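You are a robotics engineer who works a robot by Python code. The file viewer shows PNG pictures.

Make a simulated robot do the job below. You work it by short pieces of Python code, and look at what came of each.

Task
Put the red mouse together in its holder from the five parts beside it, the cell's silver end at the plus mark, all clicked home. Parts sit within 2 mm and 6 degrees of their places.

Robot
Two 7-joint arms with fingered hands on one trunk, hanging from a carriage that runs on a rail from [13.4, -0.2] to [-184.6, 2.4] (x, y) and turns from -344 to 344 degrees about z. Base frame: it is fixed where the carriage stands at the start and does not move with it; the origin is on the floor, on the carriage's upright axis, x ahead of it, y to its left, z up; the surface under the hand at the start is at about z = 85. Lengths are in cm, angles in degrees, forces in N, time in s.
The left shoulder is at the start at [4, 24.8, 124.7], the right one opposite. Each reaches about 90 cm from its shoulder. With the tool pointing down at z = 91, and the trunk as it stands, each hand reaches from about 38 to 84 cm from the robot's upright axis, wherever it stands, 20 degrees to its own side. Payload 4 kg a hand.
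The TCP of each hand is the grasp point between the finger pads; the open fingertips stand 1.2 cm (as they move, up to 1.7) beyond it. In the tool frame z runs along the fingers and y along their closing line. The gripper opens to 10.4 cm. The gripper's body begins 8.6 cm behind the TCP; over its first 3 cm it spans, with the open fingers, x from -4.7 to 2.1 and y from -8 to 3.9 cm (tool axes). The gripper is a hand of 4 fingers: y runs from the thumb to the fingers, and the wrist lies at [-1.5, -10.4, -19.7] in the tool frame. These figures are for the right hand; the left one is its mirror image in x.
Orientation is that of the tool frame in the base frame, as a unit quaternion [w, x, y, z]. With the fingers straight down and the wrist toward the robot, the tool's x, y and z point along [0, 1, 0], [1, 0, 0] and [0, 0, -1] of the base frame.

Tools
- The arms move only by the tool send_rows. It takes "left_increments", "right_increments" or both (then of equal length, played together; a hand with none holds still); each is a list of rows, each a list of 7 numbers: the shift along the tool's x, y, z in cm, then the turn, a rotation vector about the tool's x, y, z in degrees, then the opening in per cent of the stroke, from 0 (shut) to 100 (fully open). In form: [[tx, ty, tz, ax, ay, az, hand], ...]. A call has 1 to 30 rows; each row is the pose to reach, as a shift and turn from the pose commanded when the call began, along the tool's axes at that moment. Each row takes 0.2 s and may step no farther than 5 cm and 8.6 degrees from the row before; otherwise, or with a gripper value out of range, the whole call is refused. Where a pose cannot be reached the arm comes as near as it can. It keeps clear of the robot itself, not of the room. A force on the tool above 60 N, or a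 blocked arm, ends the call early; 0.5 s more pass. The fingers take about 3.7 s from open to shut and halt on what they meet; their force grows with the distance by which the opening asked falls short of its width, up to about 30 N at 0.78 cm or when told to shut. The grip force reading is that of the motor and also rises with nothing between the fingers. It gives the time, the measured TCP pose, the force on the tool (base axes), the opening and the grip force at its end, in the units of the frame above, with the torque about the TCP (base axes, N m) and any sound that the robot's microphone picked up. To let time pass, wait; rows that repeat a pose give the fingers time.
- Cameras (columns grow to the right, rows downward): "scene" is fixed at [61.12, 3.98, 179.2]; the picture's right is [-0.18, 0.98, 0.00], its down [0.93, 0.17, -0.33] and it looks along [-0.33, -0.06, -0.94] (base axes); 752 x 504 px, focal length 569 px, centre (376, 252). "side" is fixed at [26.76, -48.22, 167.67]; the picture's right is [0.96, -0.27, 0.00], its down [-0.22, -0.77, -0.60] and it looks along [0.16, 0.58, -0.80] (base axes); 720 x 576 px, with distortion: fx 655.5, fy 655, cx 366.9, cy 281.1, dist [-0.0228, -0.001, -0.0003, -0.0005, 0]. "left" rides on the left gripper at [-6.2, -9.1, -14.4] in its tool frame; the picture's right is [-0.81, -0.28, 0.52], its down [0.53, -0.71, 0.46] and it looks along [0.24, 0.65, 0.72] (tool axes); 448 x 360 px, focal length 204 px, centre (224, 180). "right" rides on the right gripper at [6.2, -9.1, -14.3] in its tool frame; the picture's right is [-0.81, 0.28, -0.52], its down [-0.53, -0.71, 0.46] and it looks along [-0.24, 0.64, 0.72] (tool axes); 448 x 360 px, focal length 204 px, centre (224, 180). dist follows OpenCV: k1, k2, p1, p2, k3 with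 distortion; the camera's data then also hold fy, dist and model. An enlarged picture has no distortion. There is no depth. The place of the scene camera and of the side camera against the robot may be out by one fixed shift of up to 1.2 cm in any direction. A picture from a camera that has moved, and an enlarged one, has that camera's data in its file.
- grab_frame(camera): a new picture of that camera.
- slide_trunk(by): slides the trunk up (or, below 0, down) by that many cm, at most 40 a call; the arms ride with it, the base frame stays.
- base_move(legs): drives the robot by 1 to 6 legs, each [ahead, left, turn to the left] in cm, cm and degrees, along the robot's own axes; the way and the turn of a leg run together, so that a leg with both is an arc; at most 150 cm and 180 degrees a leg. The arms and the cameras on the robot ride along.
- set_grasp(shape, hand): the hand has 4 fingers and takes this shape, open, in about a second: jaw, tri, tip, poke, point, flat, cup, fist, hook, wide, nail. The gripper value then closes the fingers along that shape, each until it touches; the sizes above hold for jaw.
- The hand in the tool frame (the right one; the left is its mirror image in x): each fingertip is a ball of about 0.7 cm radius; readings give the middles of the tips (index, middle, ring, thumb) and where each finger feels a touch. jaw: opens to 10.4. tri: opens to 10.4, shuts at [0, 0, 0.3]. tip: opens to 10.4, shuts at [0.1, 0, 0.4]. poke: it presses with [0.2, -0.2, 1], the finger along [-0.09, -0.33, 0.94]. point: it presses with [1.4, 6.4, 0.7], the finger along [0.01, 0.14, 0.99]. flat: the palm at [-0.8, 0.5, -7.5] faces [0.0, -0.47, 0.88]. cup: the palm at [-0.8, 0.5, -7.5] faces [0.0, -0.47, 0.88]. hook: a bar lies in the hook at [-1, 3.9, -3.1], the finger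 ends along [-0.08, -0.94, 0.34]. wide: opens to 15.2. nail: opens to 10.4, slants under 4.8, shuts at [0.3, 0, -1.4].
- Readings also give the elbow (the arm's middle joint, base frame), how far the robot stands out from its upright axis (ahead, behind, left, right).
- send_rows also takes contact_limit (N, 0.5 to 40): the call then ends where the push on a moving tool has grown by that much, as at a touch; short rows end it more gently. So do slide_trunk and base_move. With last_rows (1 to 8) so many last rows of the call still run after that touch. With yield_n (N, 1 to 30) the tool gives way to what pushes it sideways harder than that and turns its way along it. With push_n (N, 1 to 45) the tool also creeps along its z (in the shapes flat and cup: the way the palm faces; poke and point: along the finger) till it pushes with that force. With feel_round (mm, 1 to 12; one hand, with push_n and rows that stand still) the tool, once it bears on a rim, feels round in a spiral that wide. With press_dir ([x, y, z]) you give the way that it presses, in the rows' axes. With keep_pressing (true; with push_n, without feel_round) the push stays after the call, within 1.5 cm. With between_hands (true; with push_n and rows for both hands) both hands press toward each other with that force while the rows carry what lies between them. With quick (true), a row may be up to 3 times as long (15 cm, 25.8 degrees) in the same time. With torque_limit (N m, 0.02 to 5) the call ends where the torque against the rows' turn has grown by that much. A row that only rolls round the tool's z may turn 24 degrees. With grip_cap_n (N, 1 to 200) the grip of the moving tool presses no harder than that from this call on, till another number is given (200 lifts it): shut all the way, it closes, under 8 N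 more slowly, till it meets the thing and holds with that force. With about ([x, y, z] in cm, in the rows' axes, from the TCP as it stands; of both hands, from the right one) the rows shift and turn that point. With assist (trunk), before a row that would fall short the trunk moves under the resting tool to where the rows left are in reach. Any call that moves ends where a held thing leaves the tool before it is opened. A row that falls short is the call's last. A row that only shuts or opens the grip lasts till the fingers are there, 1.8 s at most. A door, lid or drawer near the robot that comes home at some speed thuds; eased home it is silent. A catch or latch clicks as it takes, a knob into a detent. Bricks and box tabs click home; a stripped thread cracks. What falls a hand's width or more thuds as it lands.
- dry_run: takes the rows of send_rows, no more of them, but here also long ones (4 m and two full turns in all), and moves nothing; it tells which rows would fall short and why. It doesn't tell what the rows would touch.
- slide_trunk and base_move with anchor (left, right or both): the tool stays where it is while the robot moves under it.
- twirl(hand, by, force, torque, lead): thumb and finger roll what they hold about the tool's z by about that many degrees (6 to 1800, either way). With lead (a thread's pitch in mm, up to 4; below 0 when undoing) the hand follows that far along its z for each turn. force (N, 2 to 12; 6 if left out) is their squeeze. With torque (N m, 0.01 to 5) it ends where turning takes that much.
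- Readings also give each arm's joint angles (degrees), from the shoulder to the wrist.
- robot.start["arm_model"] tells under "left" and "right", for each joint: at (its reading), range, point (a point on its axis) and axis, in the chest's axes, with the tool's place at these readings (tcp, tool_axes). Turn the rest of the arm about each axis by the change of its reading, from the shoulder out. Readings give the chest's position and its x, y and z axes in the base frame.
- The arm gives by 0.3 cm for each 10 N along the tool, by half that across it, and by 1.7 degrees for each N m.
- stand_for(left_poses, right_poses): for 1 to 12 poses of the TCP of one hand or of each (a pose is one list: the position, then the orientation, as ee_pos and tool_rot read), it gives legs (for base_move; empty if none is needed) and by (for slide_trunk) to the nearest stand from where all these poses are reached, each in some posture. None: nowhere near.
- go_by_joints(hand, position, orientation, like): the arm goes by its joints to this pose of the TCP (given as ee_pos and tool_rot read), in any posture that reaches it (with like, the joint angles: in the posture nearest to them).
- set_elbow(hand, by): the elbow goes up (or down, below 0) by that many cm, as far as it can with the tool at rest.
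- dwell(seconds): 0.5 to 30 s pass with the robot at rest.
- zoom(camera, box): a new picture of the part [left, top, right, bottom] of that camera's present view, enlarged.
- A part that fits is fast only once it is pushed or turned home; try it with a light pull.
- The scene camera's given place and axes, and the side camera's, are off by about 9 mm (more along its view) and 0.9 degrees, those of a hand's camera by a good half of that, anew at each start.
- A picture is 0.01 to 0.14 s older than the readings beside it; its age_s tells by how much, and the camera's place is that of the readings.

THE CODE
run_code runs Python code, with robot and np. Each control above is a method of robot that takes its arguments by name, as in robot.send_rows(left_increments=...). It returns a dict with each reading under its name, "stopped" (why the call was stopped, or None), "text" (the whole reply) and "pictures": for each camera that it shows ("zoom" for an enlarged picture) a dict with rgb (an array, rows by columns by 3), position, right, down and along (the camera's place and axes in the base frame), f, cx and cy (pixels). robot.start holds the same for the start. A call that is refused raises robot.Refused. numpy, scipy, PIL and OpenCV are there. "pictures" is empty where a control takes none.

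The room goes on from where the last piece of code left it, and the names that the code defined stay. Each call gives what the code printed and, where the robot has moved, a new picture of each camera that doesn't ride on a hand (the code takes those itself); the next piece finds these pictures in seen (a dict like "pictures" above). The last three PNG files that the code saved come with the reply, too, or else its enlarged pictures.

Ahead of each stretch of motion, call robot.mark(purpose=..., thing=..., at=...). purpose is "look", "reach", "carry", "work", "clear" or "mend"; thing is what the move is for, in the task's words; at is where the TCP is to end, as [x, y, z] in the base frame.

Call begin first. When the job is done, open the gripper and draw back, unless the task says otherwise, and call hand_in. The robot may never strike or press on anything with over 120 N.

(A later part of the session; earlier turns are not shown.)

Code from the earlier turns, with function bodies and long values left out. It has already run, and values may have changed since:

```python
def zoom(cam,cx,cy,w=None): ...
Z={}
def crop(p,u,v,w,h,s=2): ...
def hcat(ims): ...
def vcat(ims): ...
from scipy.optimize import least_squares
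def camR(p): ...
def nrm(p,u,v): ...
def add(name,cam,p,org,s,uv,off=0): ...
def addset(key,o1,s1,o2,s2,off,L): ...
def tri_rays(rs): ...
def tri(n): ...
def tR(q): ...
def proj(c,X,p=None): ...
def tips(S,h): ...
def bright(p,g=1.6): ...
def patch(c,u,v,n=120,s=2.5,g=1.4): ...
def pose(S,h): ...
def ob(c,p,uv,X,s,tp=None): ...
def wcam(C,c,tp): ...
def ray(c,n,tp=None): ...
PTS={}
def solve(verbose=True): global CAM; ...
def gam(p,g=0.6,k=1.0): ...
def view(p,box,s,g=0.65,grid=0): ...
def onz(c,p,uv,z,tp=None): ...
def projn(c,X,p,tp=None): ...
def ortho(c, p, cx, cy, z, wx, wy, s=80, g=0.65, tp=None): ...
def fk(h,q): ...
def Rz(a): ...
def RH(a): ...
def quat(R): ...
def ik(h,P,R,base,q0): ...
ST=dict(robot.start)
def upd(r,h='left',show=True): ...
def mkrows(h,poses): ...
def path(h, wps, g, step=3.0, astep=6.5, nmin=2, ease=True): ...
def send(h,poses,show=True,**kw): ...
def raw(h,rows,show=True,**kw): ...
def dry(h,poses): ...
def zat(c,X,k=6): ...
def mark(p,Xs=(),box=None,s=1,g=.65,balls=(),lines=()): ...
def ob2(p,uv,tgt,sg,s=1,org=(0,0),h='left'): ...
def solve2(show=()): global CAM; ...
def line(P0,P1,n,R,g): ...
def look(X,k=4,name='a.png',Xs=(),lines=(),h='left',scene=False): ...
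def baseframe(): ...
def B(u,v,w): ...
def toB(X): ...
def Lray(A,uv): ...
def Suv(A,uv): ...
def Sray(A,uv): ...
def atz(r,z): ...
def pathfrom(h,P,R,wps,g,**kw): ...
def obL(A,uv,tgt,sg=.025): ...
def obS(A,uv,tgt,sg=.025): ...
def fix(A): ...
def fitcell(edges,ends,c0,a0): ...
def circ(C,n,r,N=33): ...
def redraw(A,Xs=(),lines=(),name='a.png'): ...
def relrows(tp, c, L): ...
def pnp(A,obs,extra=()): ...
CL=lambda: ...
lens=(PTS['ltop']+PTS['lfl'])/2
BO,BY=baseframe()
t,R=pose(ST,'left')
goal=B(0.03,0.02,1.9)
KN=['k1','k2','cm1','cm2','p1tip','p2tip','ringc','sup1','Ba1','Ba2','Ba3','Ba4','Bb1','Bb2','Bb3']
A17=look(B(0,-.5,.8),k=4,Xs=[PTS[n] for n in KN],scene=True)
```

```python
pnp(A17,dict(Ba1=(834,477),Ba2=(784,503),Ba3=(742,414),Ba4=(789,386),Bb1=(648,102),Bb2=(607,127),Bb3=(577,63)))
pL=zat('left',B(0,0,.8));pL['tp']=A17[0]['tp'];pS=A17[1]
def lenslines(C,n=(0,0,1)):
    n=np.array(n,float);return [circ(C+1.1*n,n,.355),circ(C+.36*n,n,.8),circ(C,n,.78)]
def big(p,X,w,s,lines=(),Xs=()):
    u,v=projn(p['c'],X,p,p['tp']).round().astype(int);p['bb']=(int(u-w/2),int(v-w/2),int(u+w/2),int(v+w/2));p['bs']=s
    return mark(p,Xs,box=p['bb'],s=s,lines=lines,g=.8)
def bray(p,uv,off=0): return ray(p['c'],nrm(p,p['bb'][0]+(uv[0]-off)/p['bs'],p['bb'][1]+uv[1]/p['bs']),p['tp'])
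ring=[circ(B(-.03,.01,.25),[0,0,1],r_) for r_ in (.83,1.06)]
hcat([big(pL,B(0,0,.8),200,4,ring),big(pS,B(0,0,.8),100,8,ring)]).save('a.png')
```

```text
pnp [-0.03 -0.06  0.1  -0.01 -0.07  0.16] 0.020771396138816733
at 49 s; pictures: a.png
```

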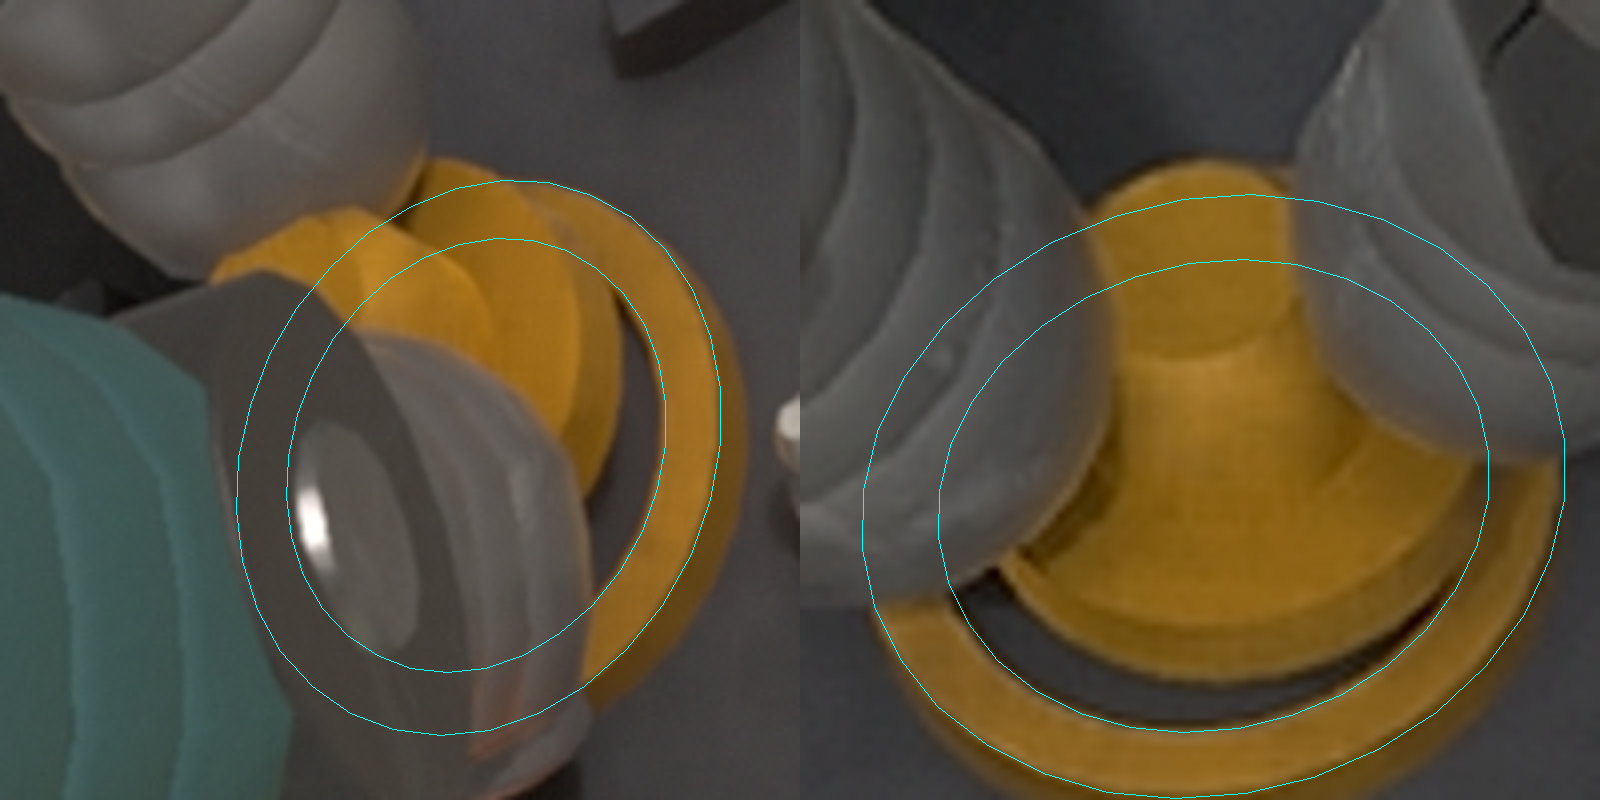

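```python
def circres(rs,C,n,r):
    out=[]
    for o,d in rs:
        X=o+d*((C-o)@n)/(d@n);out.append(np.linalg.norm(X-C)-r)
    return out
E=[[bray(pS,u,800) for u in [(1100,207),(1150,172),(1210,158),(1270,172),(1288,310),(1240,346),(1180,358),(1125,346)]]+[bray(pL,u) for u in [(225,257),(270,228),(320,219),(352,245),(364,300)]],
[bray(pS,u,800) for u in [(1030,565),(1110,611),(1200,626),(1300,610),(1400,557),(1465,480)]]+[bray(pL,u) for u in [(440,158),(500,176),(550,228),(577,310),(574,400)]],
[bray(pS,u,800) for u in [(1060,625),(1130,667),(1220,683),(1320,664),(1400,620)]]+[bray(pL,u) for u in [(612,285),(623,350),(613,430),(590,490)]]]
def nn(x): n=np.array([x[0],x[1],1]);return n/np.linalg.norm(n)
def f(x):
    n=nn(x[3:5]);C=x[:3]
    return circres(E[0],C+x[6]*n,n,x[7])+circres(E[1],C+x[8]*n,n,.8)+circres(E[2],C,n,x[5])+[(x[6]-1.1)*.5,(x[8]-.35)*.5]
r_=least_squares(f,np.r_[B(0,0,.6),0,0,.75,1.1,.355,.35]);print(np.abs(r_.fun).max(),toB(r_.x[:3]),np.degrees(r_.x[3:5]),r_.x[5:])
lc=r_.x[:3];ln=nn(r_.x[3:5])
```

```text
0.018620886768617673 [ 0.1  -0.07  0.51] [-0.78  2.64] [0.77 1.1  0.36 0.35]
at 49 s; pictures: none, as the robot has not moved
```

```python
d=B(-.03,.01,0)-lc;w=np.zeros(3)
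L=[(np.r_[d[:2],-.05],w,0)]+[(np.r_[d[:2],-z],w,0) for z in np.arange(.1,.62,.05)]
r=raw('left',relrows(A17[0]['tp'],lc,L),contact_limit=2)
A18=look(B(0,-.5,.8),k=4,Xs=[PTS[n] for n in KN])
pL=zat('left',B(0,0,.5));pS=A18[1]
hcat([big(pL,B(0,0,.5),200,4),big(pS,B(0,0,.5),100,8,lenslines(B(-.03,.01,0))[:2])]).save('b.png')
```

```text
time: 51.3
left_ee_pos: [25.45, 2.86, 87.44]
left_tool_rot: [-0.002, 0.713, 0.701, 0.0]
left_ft_force: [-0.1, -0.9, 1.0]
left_wrist_torque: [0.0, 0.0, 0.03]
left_width: 0.13
left_grip_force: 2.9
left_shape: tip
left_fingertips: [[-0.06, 0.89, 0.48], [0.81, -0.36, -5.29], [2.47, -0.66, -6.13], [-0.09, -1.14, 0.36]]
left_touch: [[-0.1, 0.34, 0.52], -, -, [-0.02, -0.53, 0.55]]
left_joint angles: [21.6, 43.2, -47.6, 124.7, 10.0, -91.9, 72.5]
left_elbow: [5.58, 37.94, 102.16]
left joints allow a turn about the tool's z of: [250.0, -30.0]
robot x, y, heading: [-24.17, 0.45, -19.7]
chest position: [-24.0, 0.37, 124.85]
heading -0.97 zaxis [-0.  0. -1.] tips [[26.34, 2.79, 86.96], [24.31, 2.79, 87.08]]
at 51 s; pictures: scene, side, a.png, b.png
```

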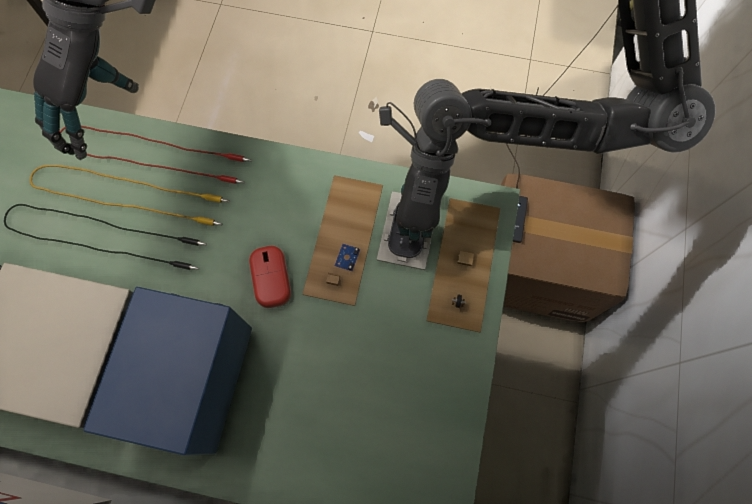

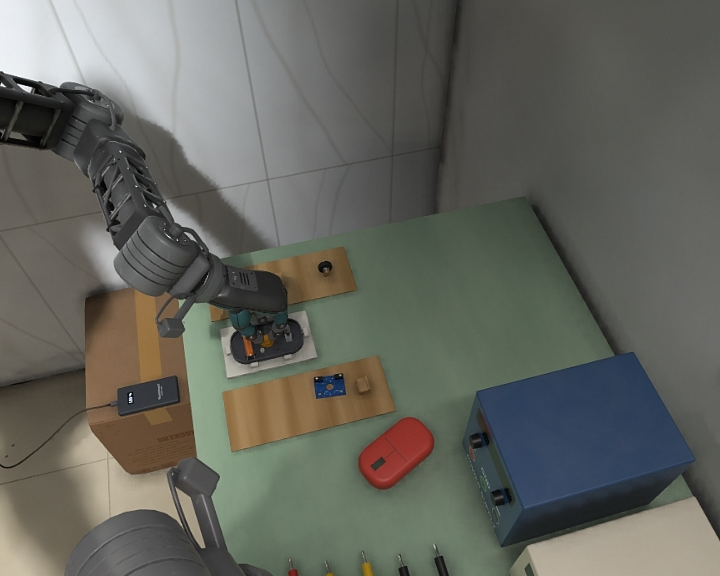

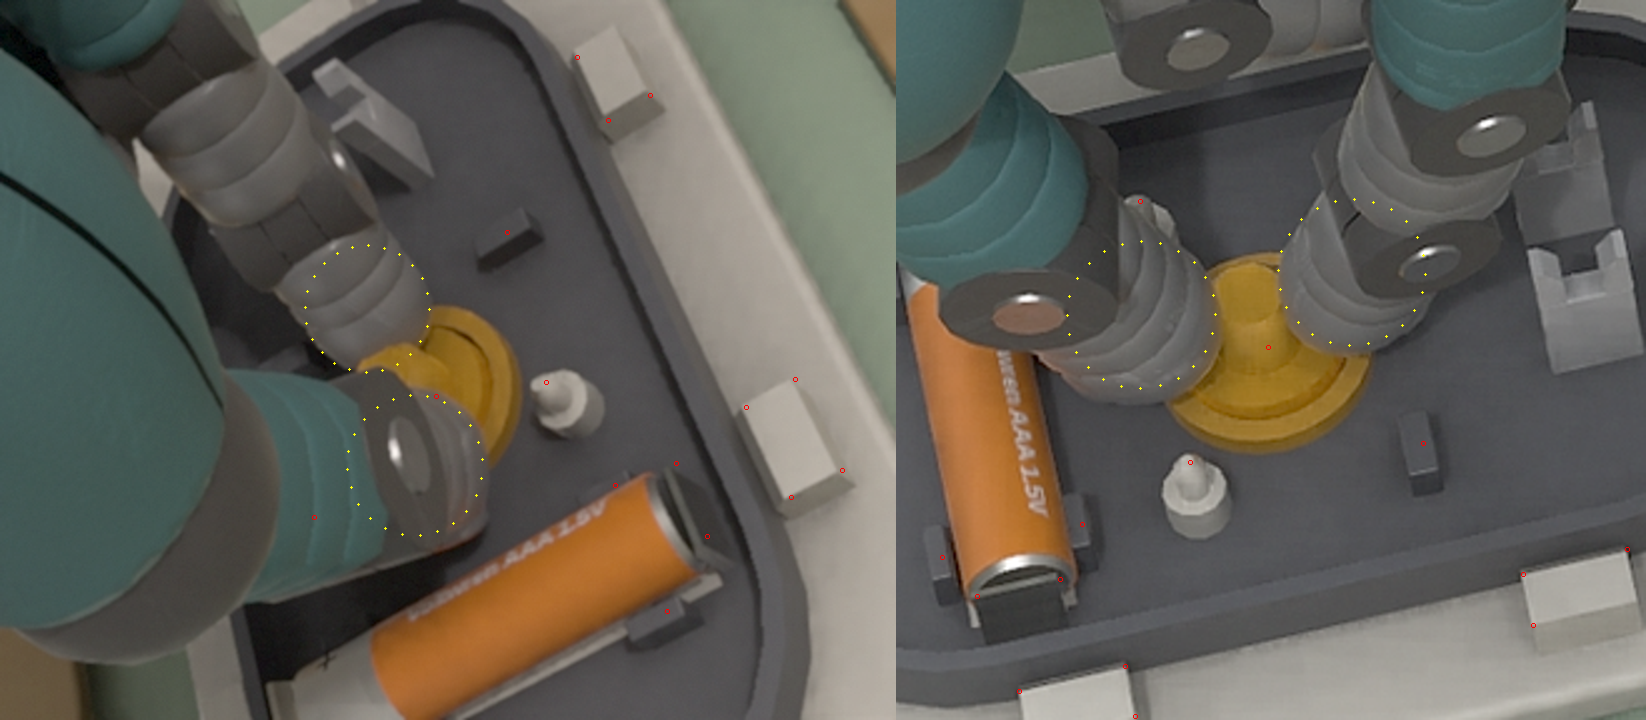

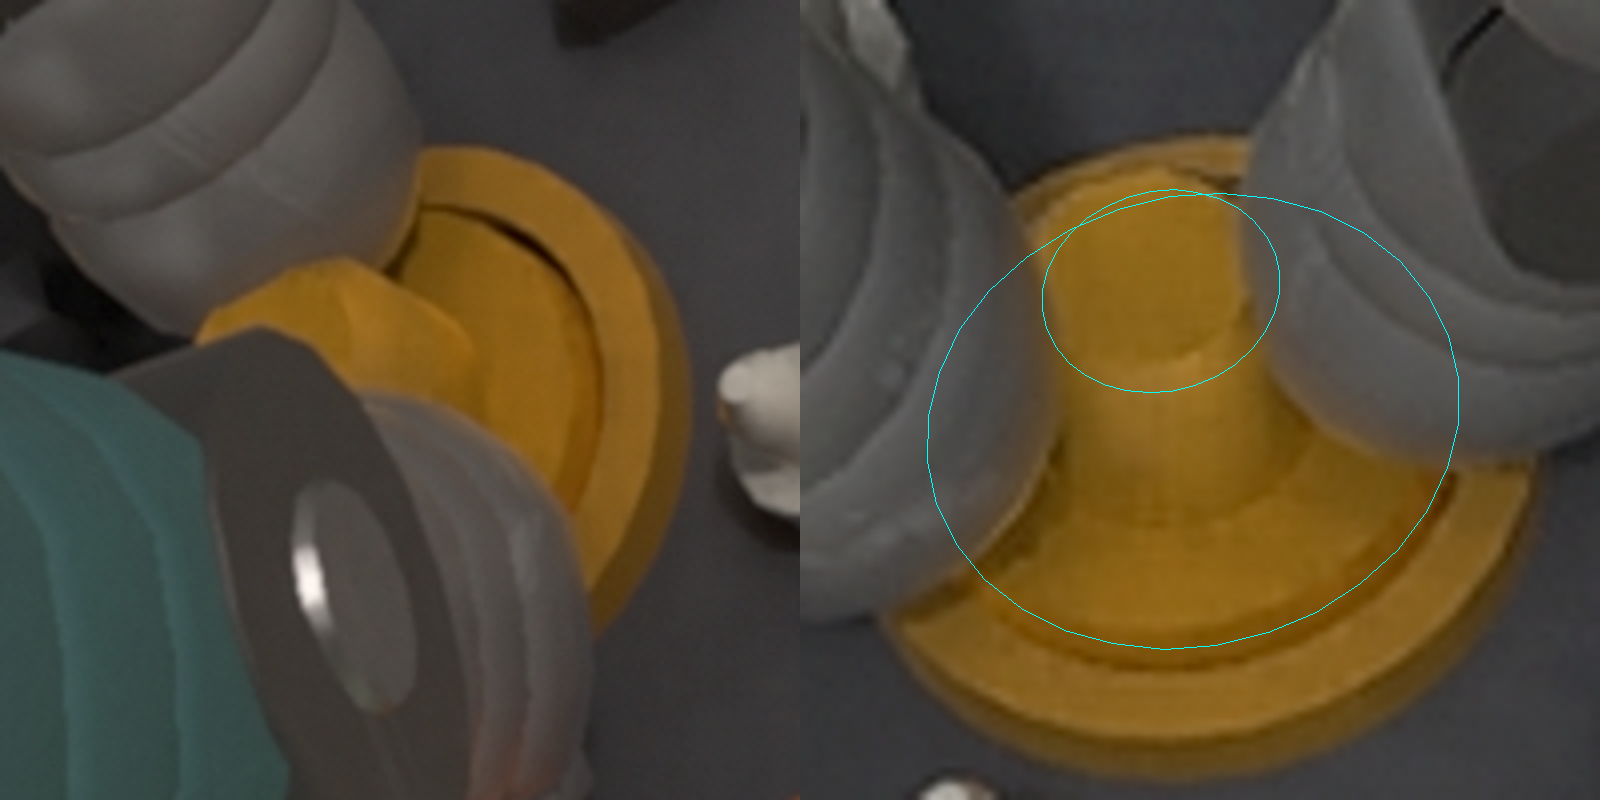

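```python
robot.mark(purpose='work',thing='lens',at=list(map(float,B(0.03,0.05,1.35))))
r=raw('left',[[0,0.03,0,0,0,0,0]]*5,push_n=7)
pL=zat('left',B(0,0,.5));pS=zat('side',B(0,0,.5))
hcat([big(pL,B(0,0,.5),200,4),big(pS,B(0,0,.5),100,8,lenslines(B(-.03,.01,0))[:2])]).save('b.png')
```

```text
time: 52.4
left_ee_pos: [25.47, 2.8, 87.27]
left_tool_rot: [0.001, 0.712, 0.702, 0.0]
left_ft_force: [-0.9, -0.4, 7.3]
left_mean force: [-0.47, -0.25, 6.54]
left_wrist_torque: [-0.04, 0.0, 0.03]
left_width: 0.26
left_grip_force: 2.6
left_shape: tip
left_fingertips: [[-0.16, 0.82, 0.45], [0.81, -0.36, -5.29], [2.47, -0.66, -6.13], [0.03, -1.06, 0.27]]
left_touch: [[-0.09, 0.48, 0.64], -, -, [0.0, -0.59, 0.56]]
left_joint angles: [21.3, 43.2, -47.6, 124.6, 9.5, -91.4, 72.7]
left_elbow: [5.44, 38.26, 101.83]
left joints allow a turn about the tool's z of: [250.0, -30.0]
robot x, y, heading: [-24.17, 0.45, -19.7]
chest position: [-23.97, 0.37, 124.85]
heading -0.81 zaxis [ 0. -0. -1.] tips [[26.29, 2.63, 86.82], [24.41, 2.84, 87.0]]
at 52 s; pictures: scene, side, b.png
```

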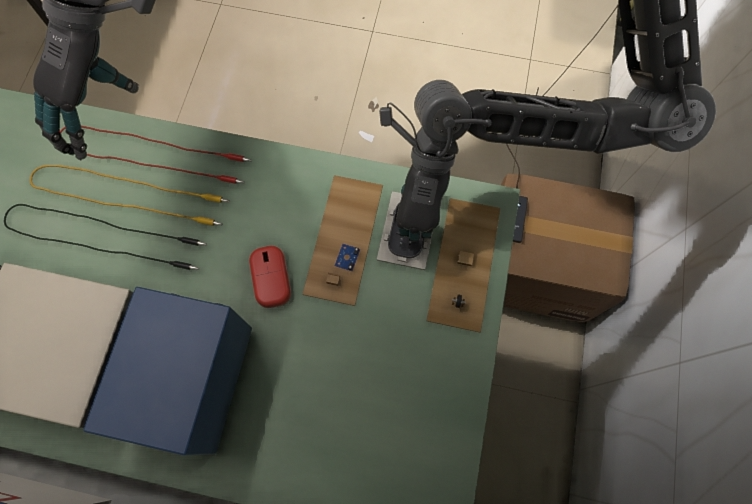

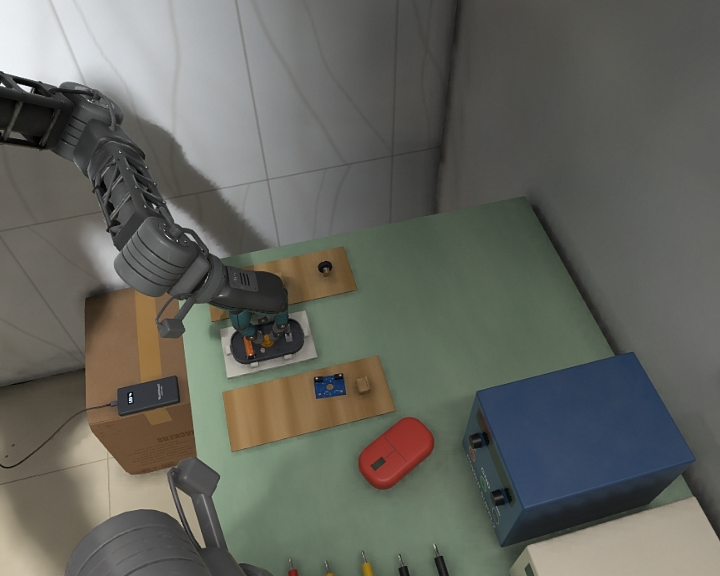

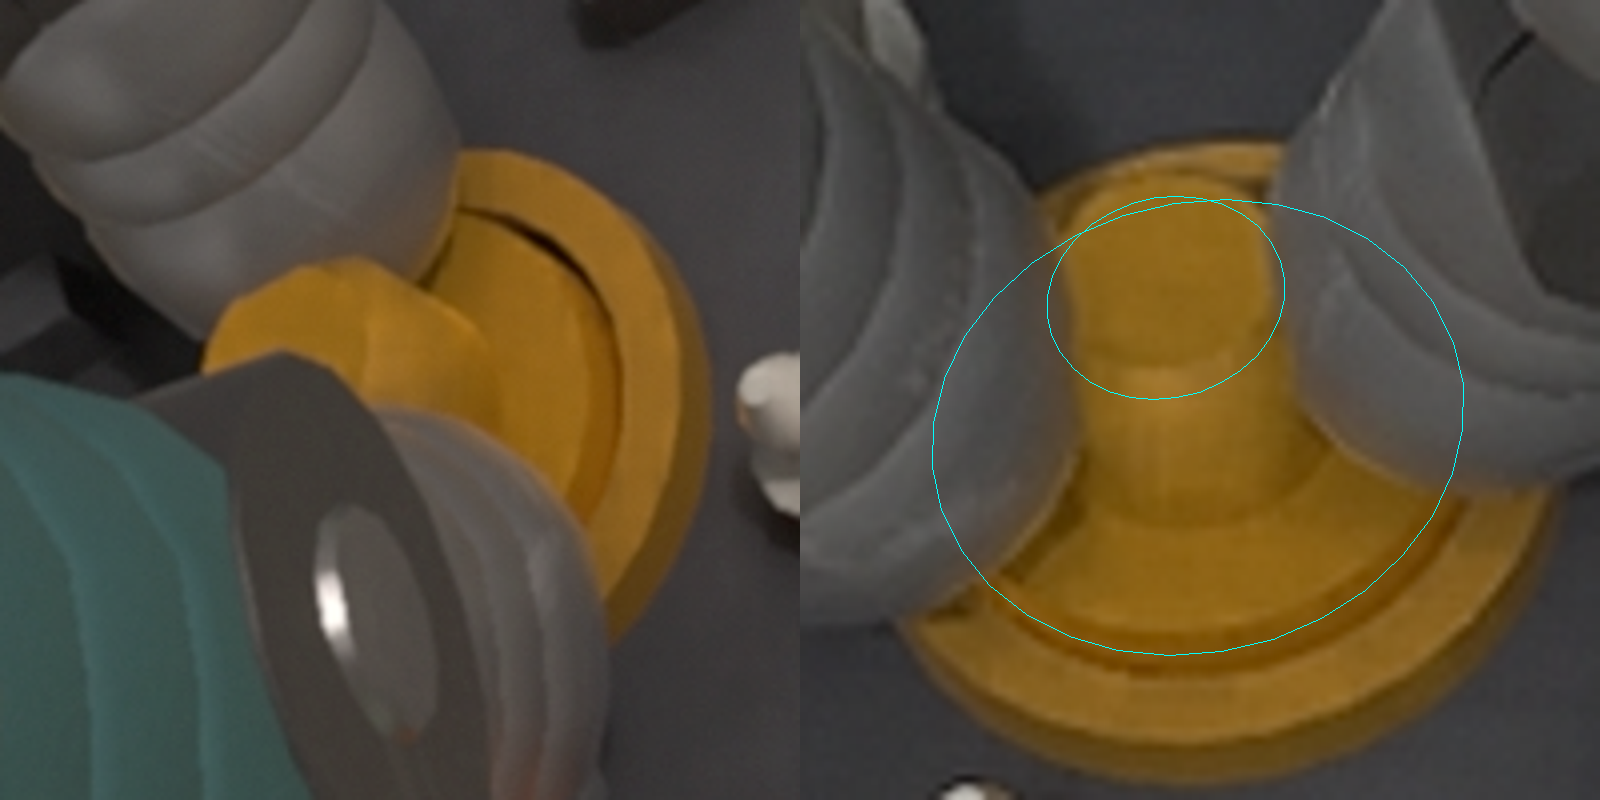

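```python
E=[[bray(pS,u,800) for u in [(1095,202),(1170,170),(1245,195),(1262,310),(1220,350),(1150,367),(1095,350)]]+[bray(pL,u) for u in [(204,360),(225,307),(275,272),(325,268),(360,305),(367,355)]],
[bray(pS,u,800) for u in [(1010,583),(1080,620),(1170,634),(1260,619),(1350,576),(1425,500)]]+[bray(pL,u) for u in [(465,217),(515,240),(560,290),(584,380),(574,470)]]]
RG=[[bray(pS,u,800) for u in [(920,630),(1030,712),(1170,744),(1330,708),(1450,628),(1530,505)]],[bray(pL,u) for u in [(480,149),(570,176),(650,262),(681,380),(665,500),(615,590)]]]
for g in RG:
    r_=least_squares(lambda x:circres(g,B(x[0],x[1],.25),np.array([0,0,1.]),1.06),[0,0]);print('ring',r_.x,np.abs(r_.fun).max())
    if g is RG[0]: r0=r_.x
sh=np.r_[r0-r_.x,0]
E2=[[(o+(sh if o[2]<130 else 0),d) for o,d in e] for e in E]
def f(x):
    n=nn(x[3:5]);C=x[:3]
    return circres(E2[0],C+.73*n,n,.35)+circres(E2[1],C,n,.8)
r_=least_squares(f,np.r_[B(0,0,.4),0,0]);print(np.abs(r_.fun).max(),'flange top',toB(r_.x[:3]),np.degrees(r_.x[3:5]))
```

```text
ring [-0.03  0.05] 0.02156467393258077
ring [-0.01  0.03] 0.013744106162740133
0.039939913433009955 flange top [-0.03  0.09  0.39] [1.69 1.19]
at 52 s; pictures: none, as the robot has not moved
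```

```python
r=raw('left',[[0,0,-.2,0,0,0,0],[0,0,-.2,0,0,0,13],[0,0,-.8,0,0,0,13],[0.03,0.03,-1.35,0,0,0,13],[0.03,0.03,-1.35,0,0,0,0]],show=False)
print(r.get('heard'),r['stopped'])
r=raw('left',[[0,0,0,0,0,0,0]]*7,push_n=12,grip_cap_n=10)
pL=zat('left',B(0,0,.5));pS=zat('side',B(0,0,.5))
hcat([big(pL,B(0,0,.5),200,4),big(pS,B(0,0,.5),100,8,lenslines(B(-.03,.01,0))[:2])]).save('b.png')
```

```text
None None
time: 57.2
left_ee_pos: [25.63, 2.82, 87.87]
left_tool_rot: [0.001, 0.711, 0.703, 0.0]
left_ft_force: [0.2, -0.4, 10.4]
left_mean force: [-0.39, 0.02, 9.82]
left_wrist_torque: [-0.02, 0.0, -0.01]
left_width: 0.0
left_grip_force: 4.9
left_shape: tip
left_fingertips: [[-0.29, -0.05, 0.27], [0.82, -0.3, -5.33], [2.57, -0.66, -5.94], [0.07, -1.02, 0.41]]
left_touch: [[-0.23, -0.19, 0.65], -, -, -]
left_joint angles: [21.4, 43.2, -47.0, 125.2, 10.0, -92.0, 72.3]
left_elbow: [5.48, 38.36, 102.19]
left joints allow a turn about the tool's z of: [250.0, -30.0]
robot x, y, heading: [-24.16, 0.45, -19.7]
chest position: [-23.96, 0.32, 124.71]
heading -0.65 zaxis [ 0. -0. -1.] tips [[25.58, 2.53, 87.6], [24.61, 2.9, 87.46]]
at 57 s; pictures: scene, side, b.png
```

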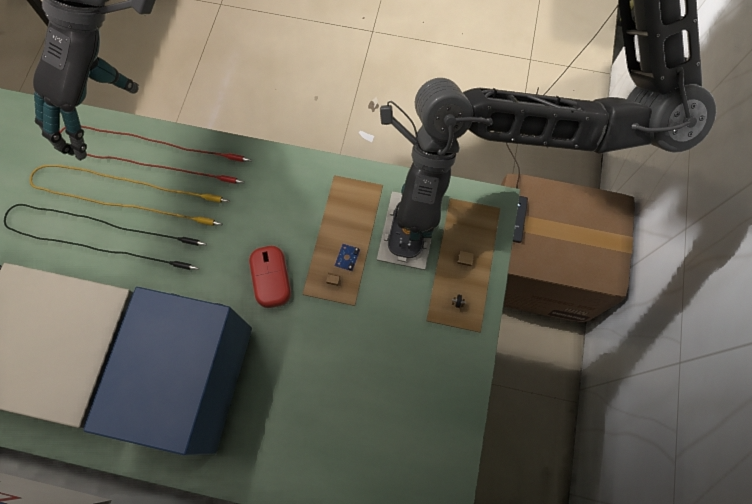

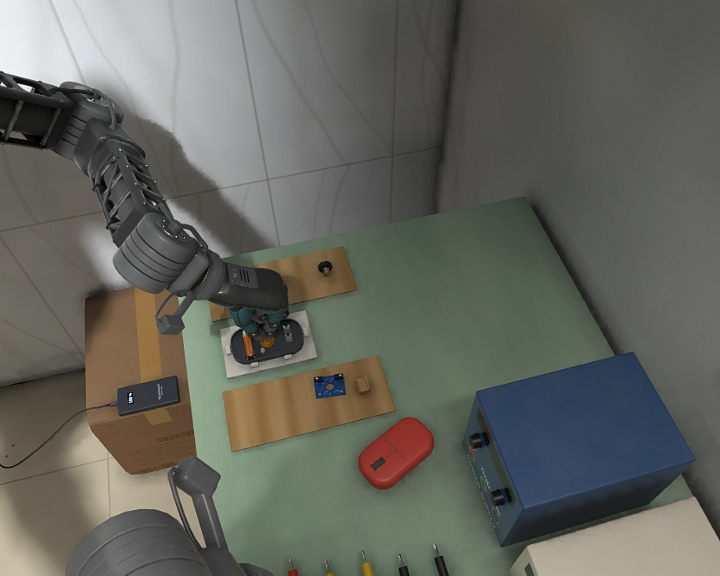

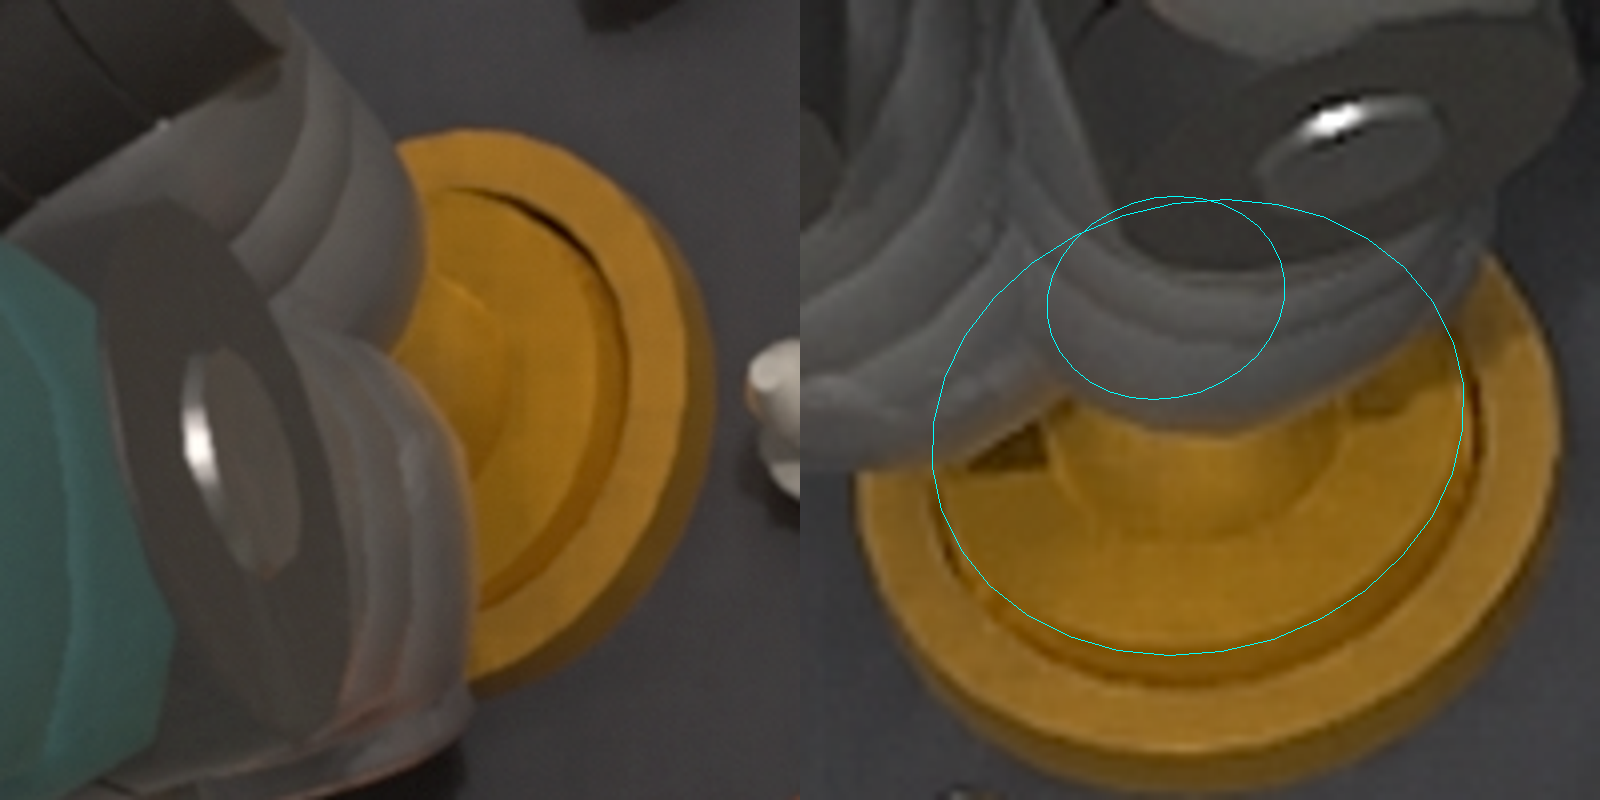

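```python
print([onz('scene',Z['board','scene'],(226+u/2.5,102+v/2.5),86.6).round(1) for u,v in [(122,535),(297,568),(268,703),(90,667)]])
P=PTS;sw=(P['sw1a']+P['sw1b']+P['sw2c']+P['sw2d'])/4;e=P['H2']-P['H1']+P['bc2']-P['bc1']+P['bc3']-P['bc4'];ba=np.degrees(np.arctan2(e[1],e[0]));print(sw,ba)
# board model: u front, v left
Mb=Rz(ba+90);BM={n:Mb.T@(P[n]-P['HC']) for n in P if n.startswith(('pad','sw','bt','bc','H'))}
print({k:v.round(2).tolist() for k,v in BM.items() if k[0] in 'Hsb'})
t,R=pose(ST,'left');G=np.r_[sw[:2],87.7]+Rz(ba)@[.08,.02,0]
robot.mark(purpose='clear',thing='lens',at=list(map(float,t+[0,0,1.5])))
r=raw('left',[[0,0,-.6,0,0,0,0],[0,0,-1.6,0,0,0,0]],show=False,grip_cap_n=4)
robot.mark(purpose='reach',thing='board',at=[float(G[0]),float(G[1]),86.4])
r=send('left',path('left',[(t+[.8,-1.2,2.8],RH(-2)),(G+[-.6,.8,2.2],RH(ba)),(G,RH(ba))],48,step=1.7))
BN=['H1','H2','HC','pad0','pad1','pad2','pad3','pad4','pad7','pad8','bc1','bc2','bt1','bt2']
A19=look(P['HC']+[0,.6,1],k=3,Xs=[P[n] for n in BN])
ZB=[zat(c,B(0,0,.5)) for c in ['scene','side']]
hcat([big(p,B(0,0,.5),100,8) for p in ZB]).save('b.png')
```

```text
[array([36. , -9. , 86.6]), array([36. , -7. , 86.6]), array([37.6, -7. , 86.6]), array([37.6, -9. , 86.6])]
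[32.52 -5.42 86.04] -6.948647371992685
{'bc1': [-1.5, 2.1, -0.0], 'bc2': [-1.49, -2.1, -0.0], 'bc3': [1.7, -2.1, 0.0], 'bc4': [1.71, 2.09, 0.0], 'H1': [-0.9, 1.5, -0.0], 'H2': [-0.9, -1.5, 0.01], 'HC': [0.0, 0.0, 0.0], 'bt1': [1.2, 1.65, 0.69], 'bt2': [1.2, -1.65, 0.69], 'sw1a': [0.92, 1.98, 0.62], 'sw1b': [1.5, 1.99, 0.59], 'sw1c': [1.52, 0.8, 0.53], 'sw1d': [0.94, 0.79, 0.57], 'sw2a': [0.91, -0.82, 0.62], 'sw2b': [1.49, -0.82, 0.6], 'sw2c': [1.5, -1.99, 0.58], 'sw2d': [0.92, -2.0, 0.6]}
time: 60.5
left_ee_pos: [32.52, -5.36, 87.47]
left_tool_rot: [0.001, 0.749, 0.663, 0.0]
left_ft_force: [0.2, 0.1, 0.8]
left_wrist_torque: [0.03, -0.01, -0.02]
left_width: 4.78
left_grip_force: 0.2
left_shape: tip
left_fingertips: [[-0.02, 3.02, 0.38], [0.78, -0.4, -4.66], [2.5, -0.63, -5.52], [-0.04, -3.29, 0.33]]
left_joint angles: [33.6, 30.0, -50.2, 105.4, 12.0, -86.1, 62.4]
left_elbow: [9.62, 29.67, 101.47]
left joints allow a turn about the tool's z of: [220.0, -50.0]
robot x, y, heading: [-24.17, 0.45, -19.7]
chest position: [-23.91, 0.31, 124.68]
heading -6.97 zaxis [ 0. -0. -1.] tips [[35.52, -5.75, 87.09], [29.25, -5.0, 87.14]]
at 60 s; pictures: scene, side, a.png, b.png
```

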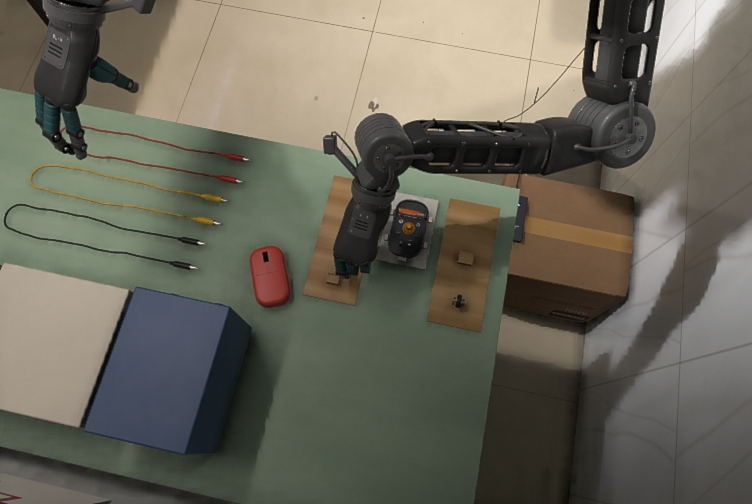

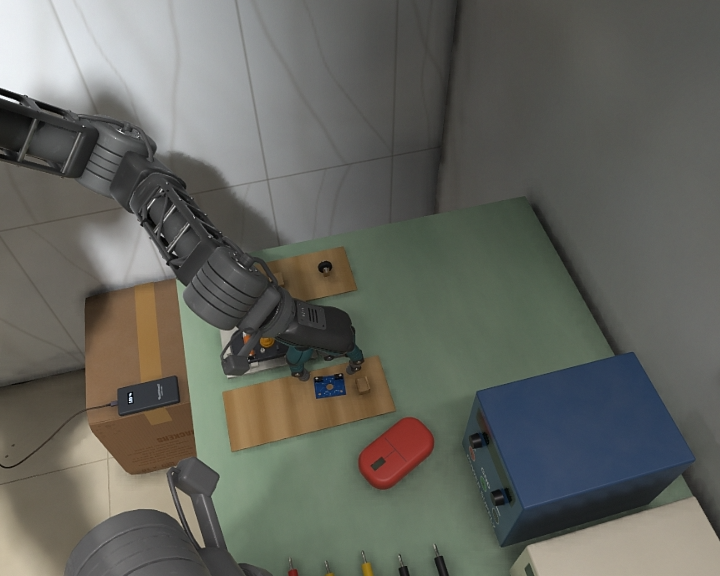

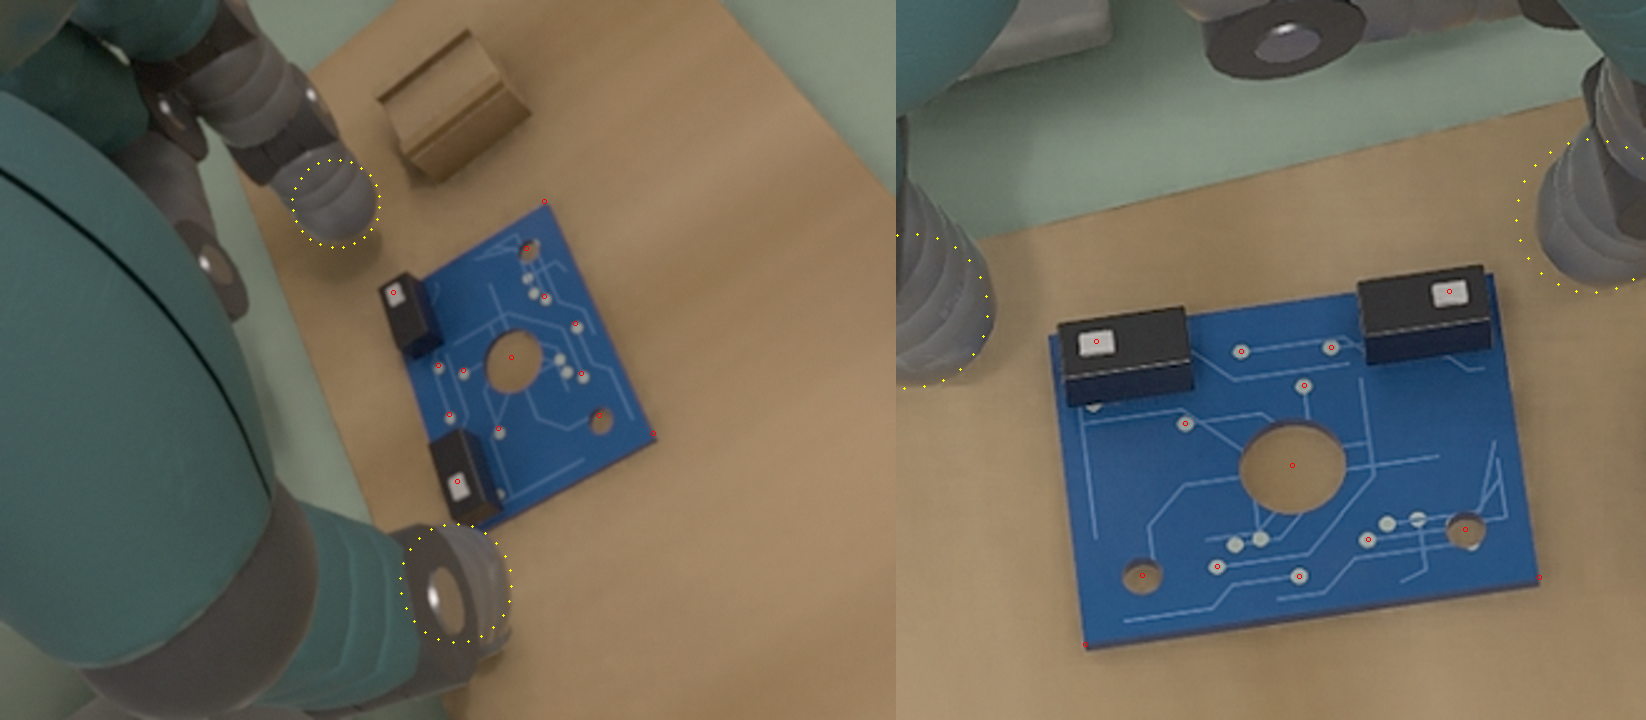

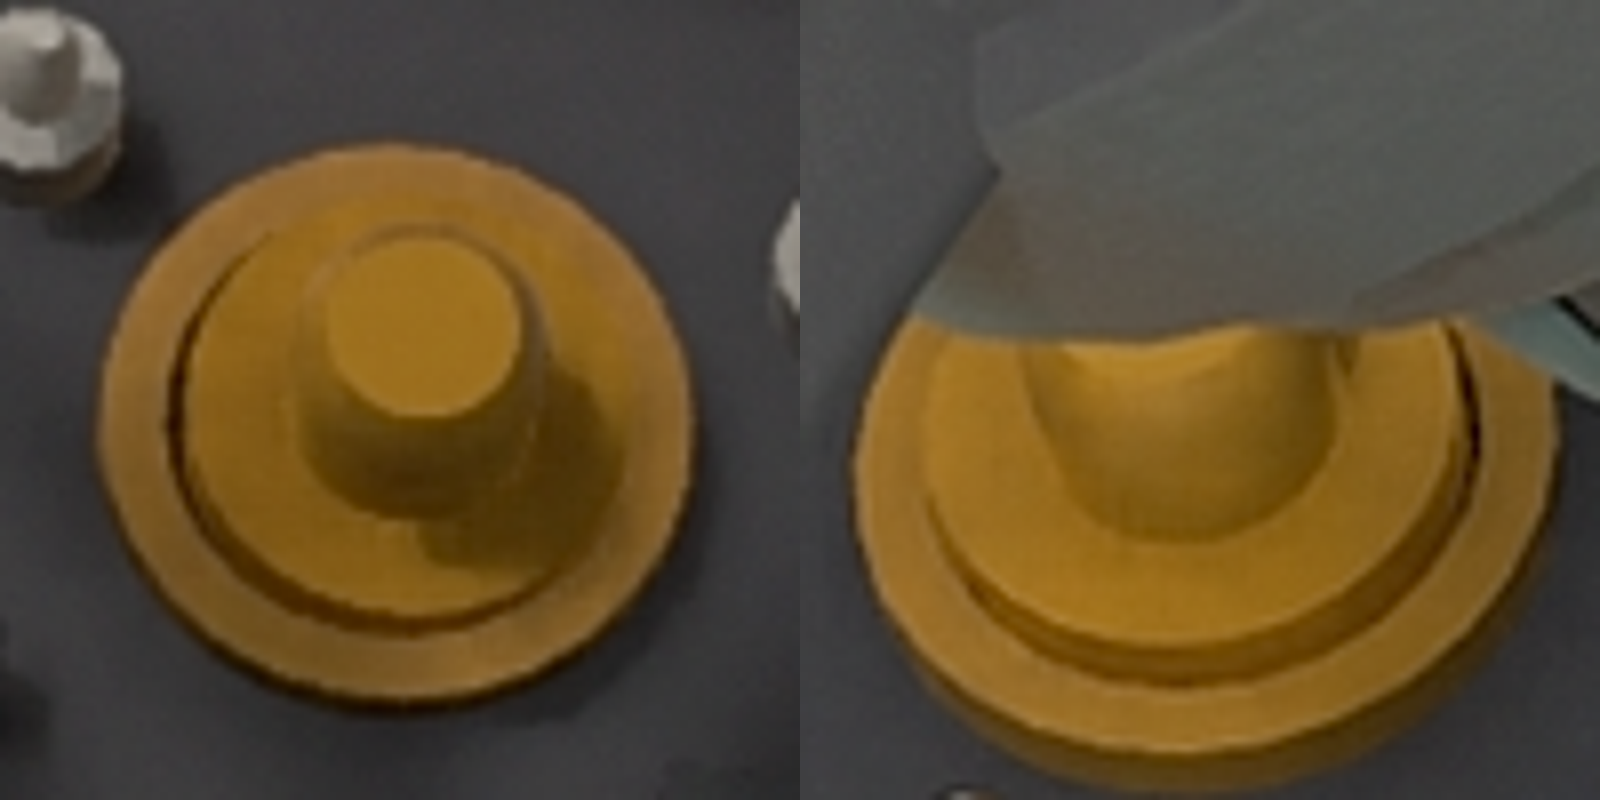

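```python
def fitcirc(rs,C0,r):
    r_=least_squares(lambda x:circres(rs,x[:3],np.array([0,0,1.]),x[3]),np.r_[C0,r]);return r_.x[:3],r_.x[3],np.abs(r_.fun).max()
c1=fitcirc([bray(ZB[0],u) for u in [(186,390),(215,290),(270,232),(235,520),(320,592),(410,616),(500,600),(570,550),(625,450)]]+[bray(ZB[1],u,800) for u in [(925,440),(965,560),(1060,627),(1170,648),(1290,620),(1400,540),(1458,420),(1445,330)]],B(0,0,.4),.8)
c2=fitcirc([bray(ZB[0],u) for u in [(100,420),(170,240),(390,145),(600,222),(693,420),(620,600),(400,697),(200,630)]]+[bray(ZB[1],u,800) for u in [(856,470),(920,635),(1040,725),(1170,752),(1340,712),(1480,606),(1558,430)]],B(0,0,.25),1.06)
print('flange',toB(c1[0]),c1[1:],'ring',toB(c2[0]),c2[1:])
for n,uv in dict(H1=(601,420),H2=(529,251),HC=(513,361),pad0=(450,418),pad1=(439,369),pad2=(464,374),pad3=(499,433),pad4=(584,378),pad7=(577,328),pad8=(546,299),bc1=(656,438),bc2=(547,204),bt1=(459,487),bt2=(395,294)).items(): obL(A19,uv,n)
obL(A19,(333,200),0,.05);obS(A19,(1610,212),0,.05);obS(A19,(915,308),3,.07)
solve2(['ringc','HC','axle1','lj','wa3']);BO,BY=baseframe();fix(A19)
P=PTS;sw=(P['sw1a']+P['sw1b']+P['sw2c']+P['sw2d'])/4
t,R=A19[0]['tp'];print('switch mid in tool',R.T@(sw-t),R.T@((P['sw1a']+P['sw1b'])/2-t),R.T@((P['sw2c']+P['sw2d'])/2-t))
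```

```text
flange [-0.04  0.03  0.38] (np.float64(0.8023017350281534), np.float64(0.022456372295643123)) ring [-0.01 -0.01  0.27] (np.float64(1.0555341528897262), np.float64(0.02192343091411897))
cost 43.39428208608201
l0 [ 0.04 -0.06 -0.01 -0.04 -0.1   0.08]
l22.6 [-0.05 -0.08 -0.02  0.01 -0.   -0.1 ]
l3.2 [-0.05  0.09  0.09  0.13  0.   -0.03]
l41.9 [ 0.02  0.    0.02 -0.    0.   -0.  ]
l6.4 [ 0.02 -0.04 -0.02 -0.    0.   -0.  ]
l60.5 [ 0.07  0.   -0.02 -0.01  0.    0.03]
r0 [-0.04  0.07 -0.03  0.    0.   -0.01]
ringc [25.38  2.69 86.15] [0.05 0.06 0.08]
HC [32.34 -6.63 85.45] [0.05 0.05 0.07]
axle1 [36.5  11.94 86.68] [0.05 0.06 0.08]
lj [ 38.14 -18.53  87.17] [0.06 0.06 0.09]
wa3 [40.26 -3.58 85.27] [0.05 0.06 0.09]
switch mid in tool [-0.08 -0.09  1.4 ] [-0.08 -2.08  1.39] [-0.08  1.9   1.41]
at 60 s; pictures: none, as the robot has not moved
```

```python
r=raw('left',[[-.04,.02,.5,0,0,0,46],[-.06,.03,.85,0,0,0,45]],show=False)
r=raw('left',[[0,0,0,0,0,0,45]]*2+[[0,0,0,0,0,0,0]],push_n=2.5,grip_cap_n=4)
A20=look(P['HC']+[0,.6,.5],k=3,Xs=[P[n] for n in BN])
```

```text
time: 63.0
left_ee_pos: [32.66, -5.54, 86.51]
left_tool_rot: [0.001, 0.749, 0.663, 0.0]
left_ft_force: [-0.9, -0.1, 2.5]
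left_mean force: [0.27, 0.0, 1.19]
left_wrist_torque: [0.0, 0.04, -0.01]
left_width: 3.64
left_grip_force: 3.9
left_shape: tip
left_fingertips: [[0.04, 2.31, 0.44], [0.71, -0.3, -5.38], [2.46, -0.7, -6.11], [0.04, -2.76, 0.25]]
left_touch: [[0.03, 1.93, 0.49], -, -, [0.0, -2.21, 0.56]]
left_joint angles: [33.1, 29.6, -50.6, 104.2, 11.3, -84.8, 62.6]
left_elbow: [9.69, 29.73, 101.35]
left joints allow a turn about the tool's z of: [220.0, -50.0]
robot x, y, heading: [-24.17, 0.45, -19.7]
chest position: [-23.91, 0.3, 124.68]
heading -6.97 zaxis [ 0. -0. -1.] tips [[34.96, -5.78, 86.07], [29.93, -5.17, 86.26]]
at 63 s; pictures: scene, side, a.png
```

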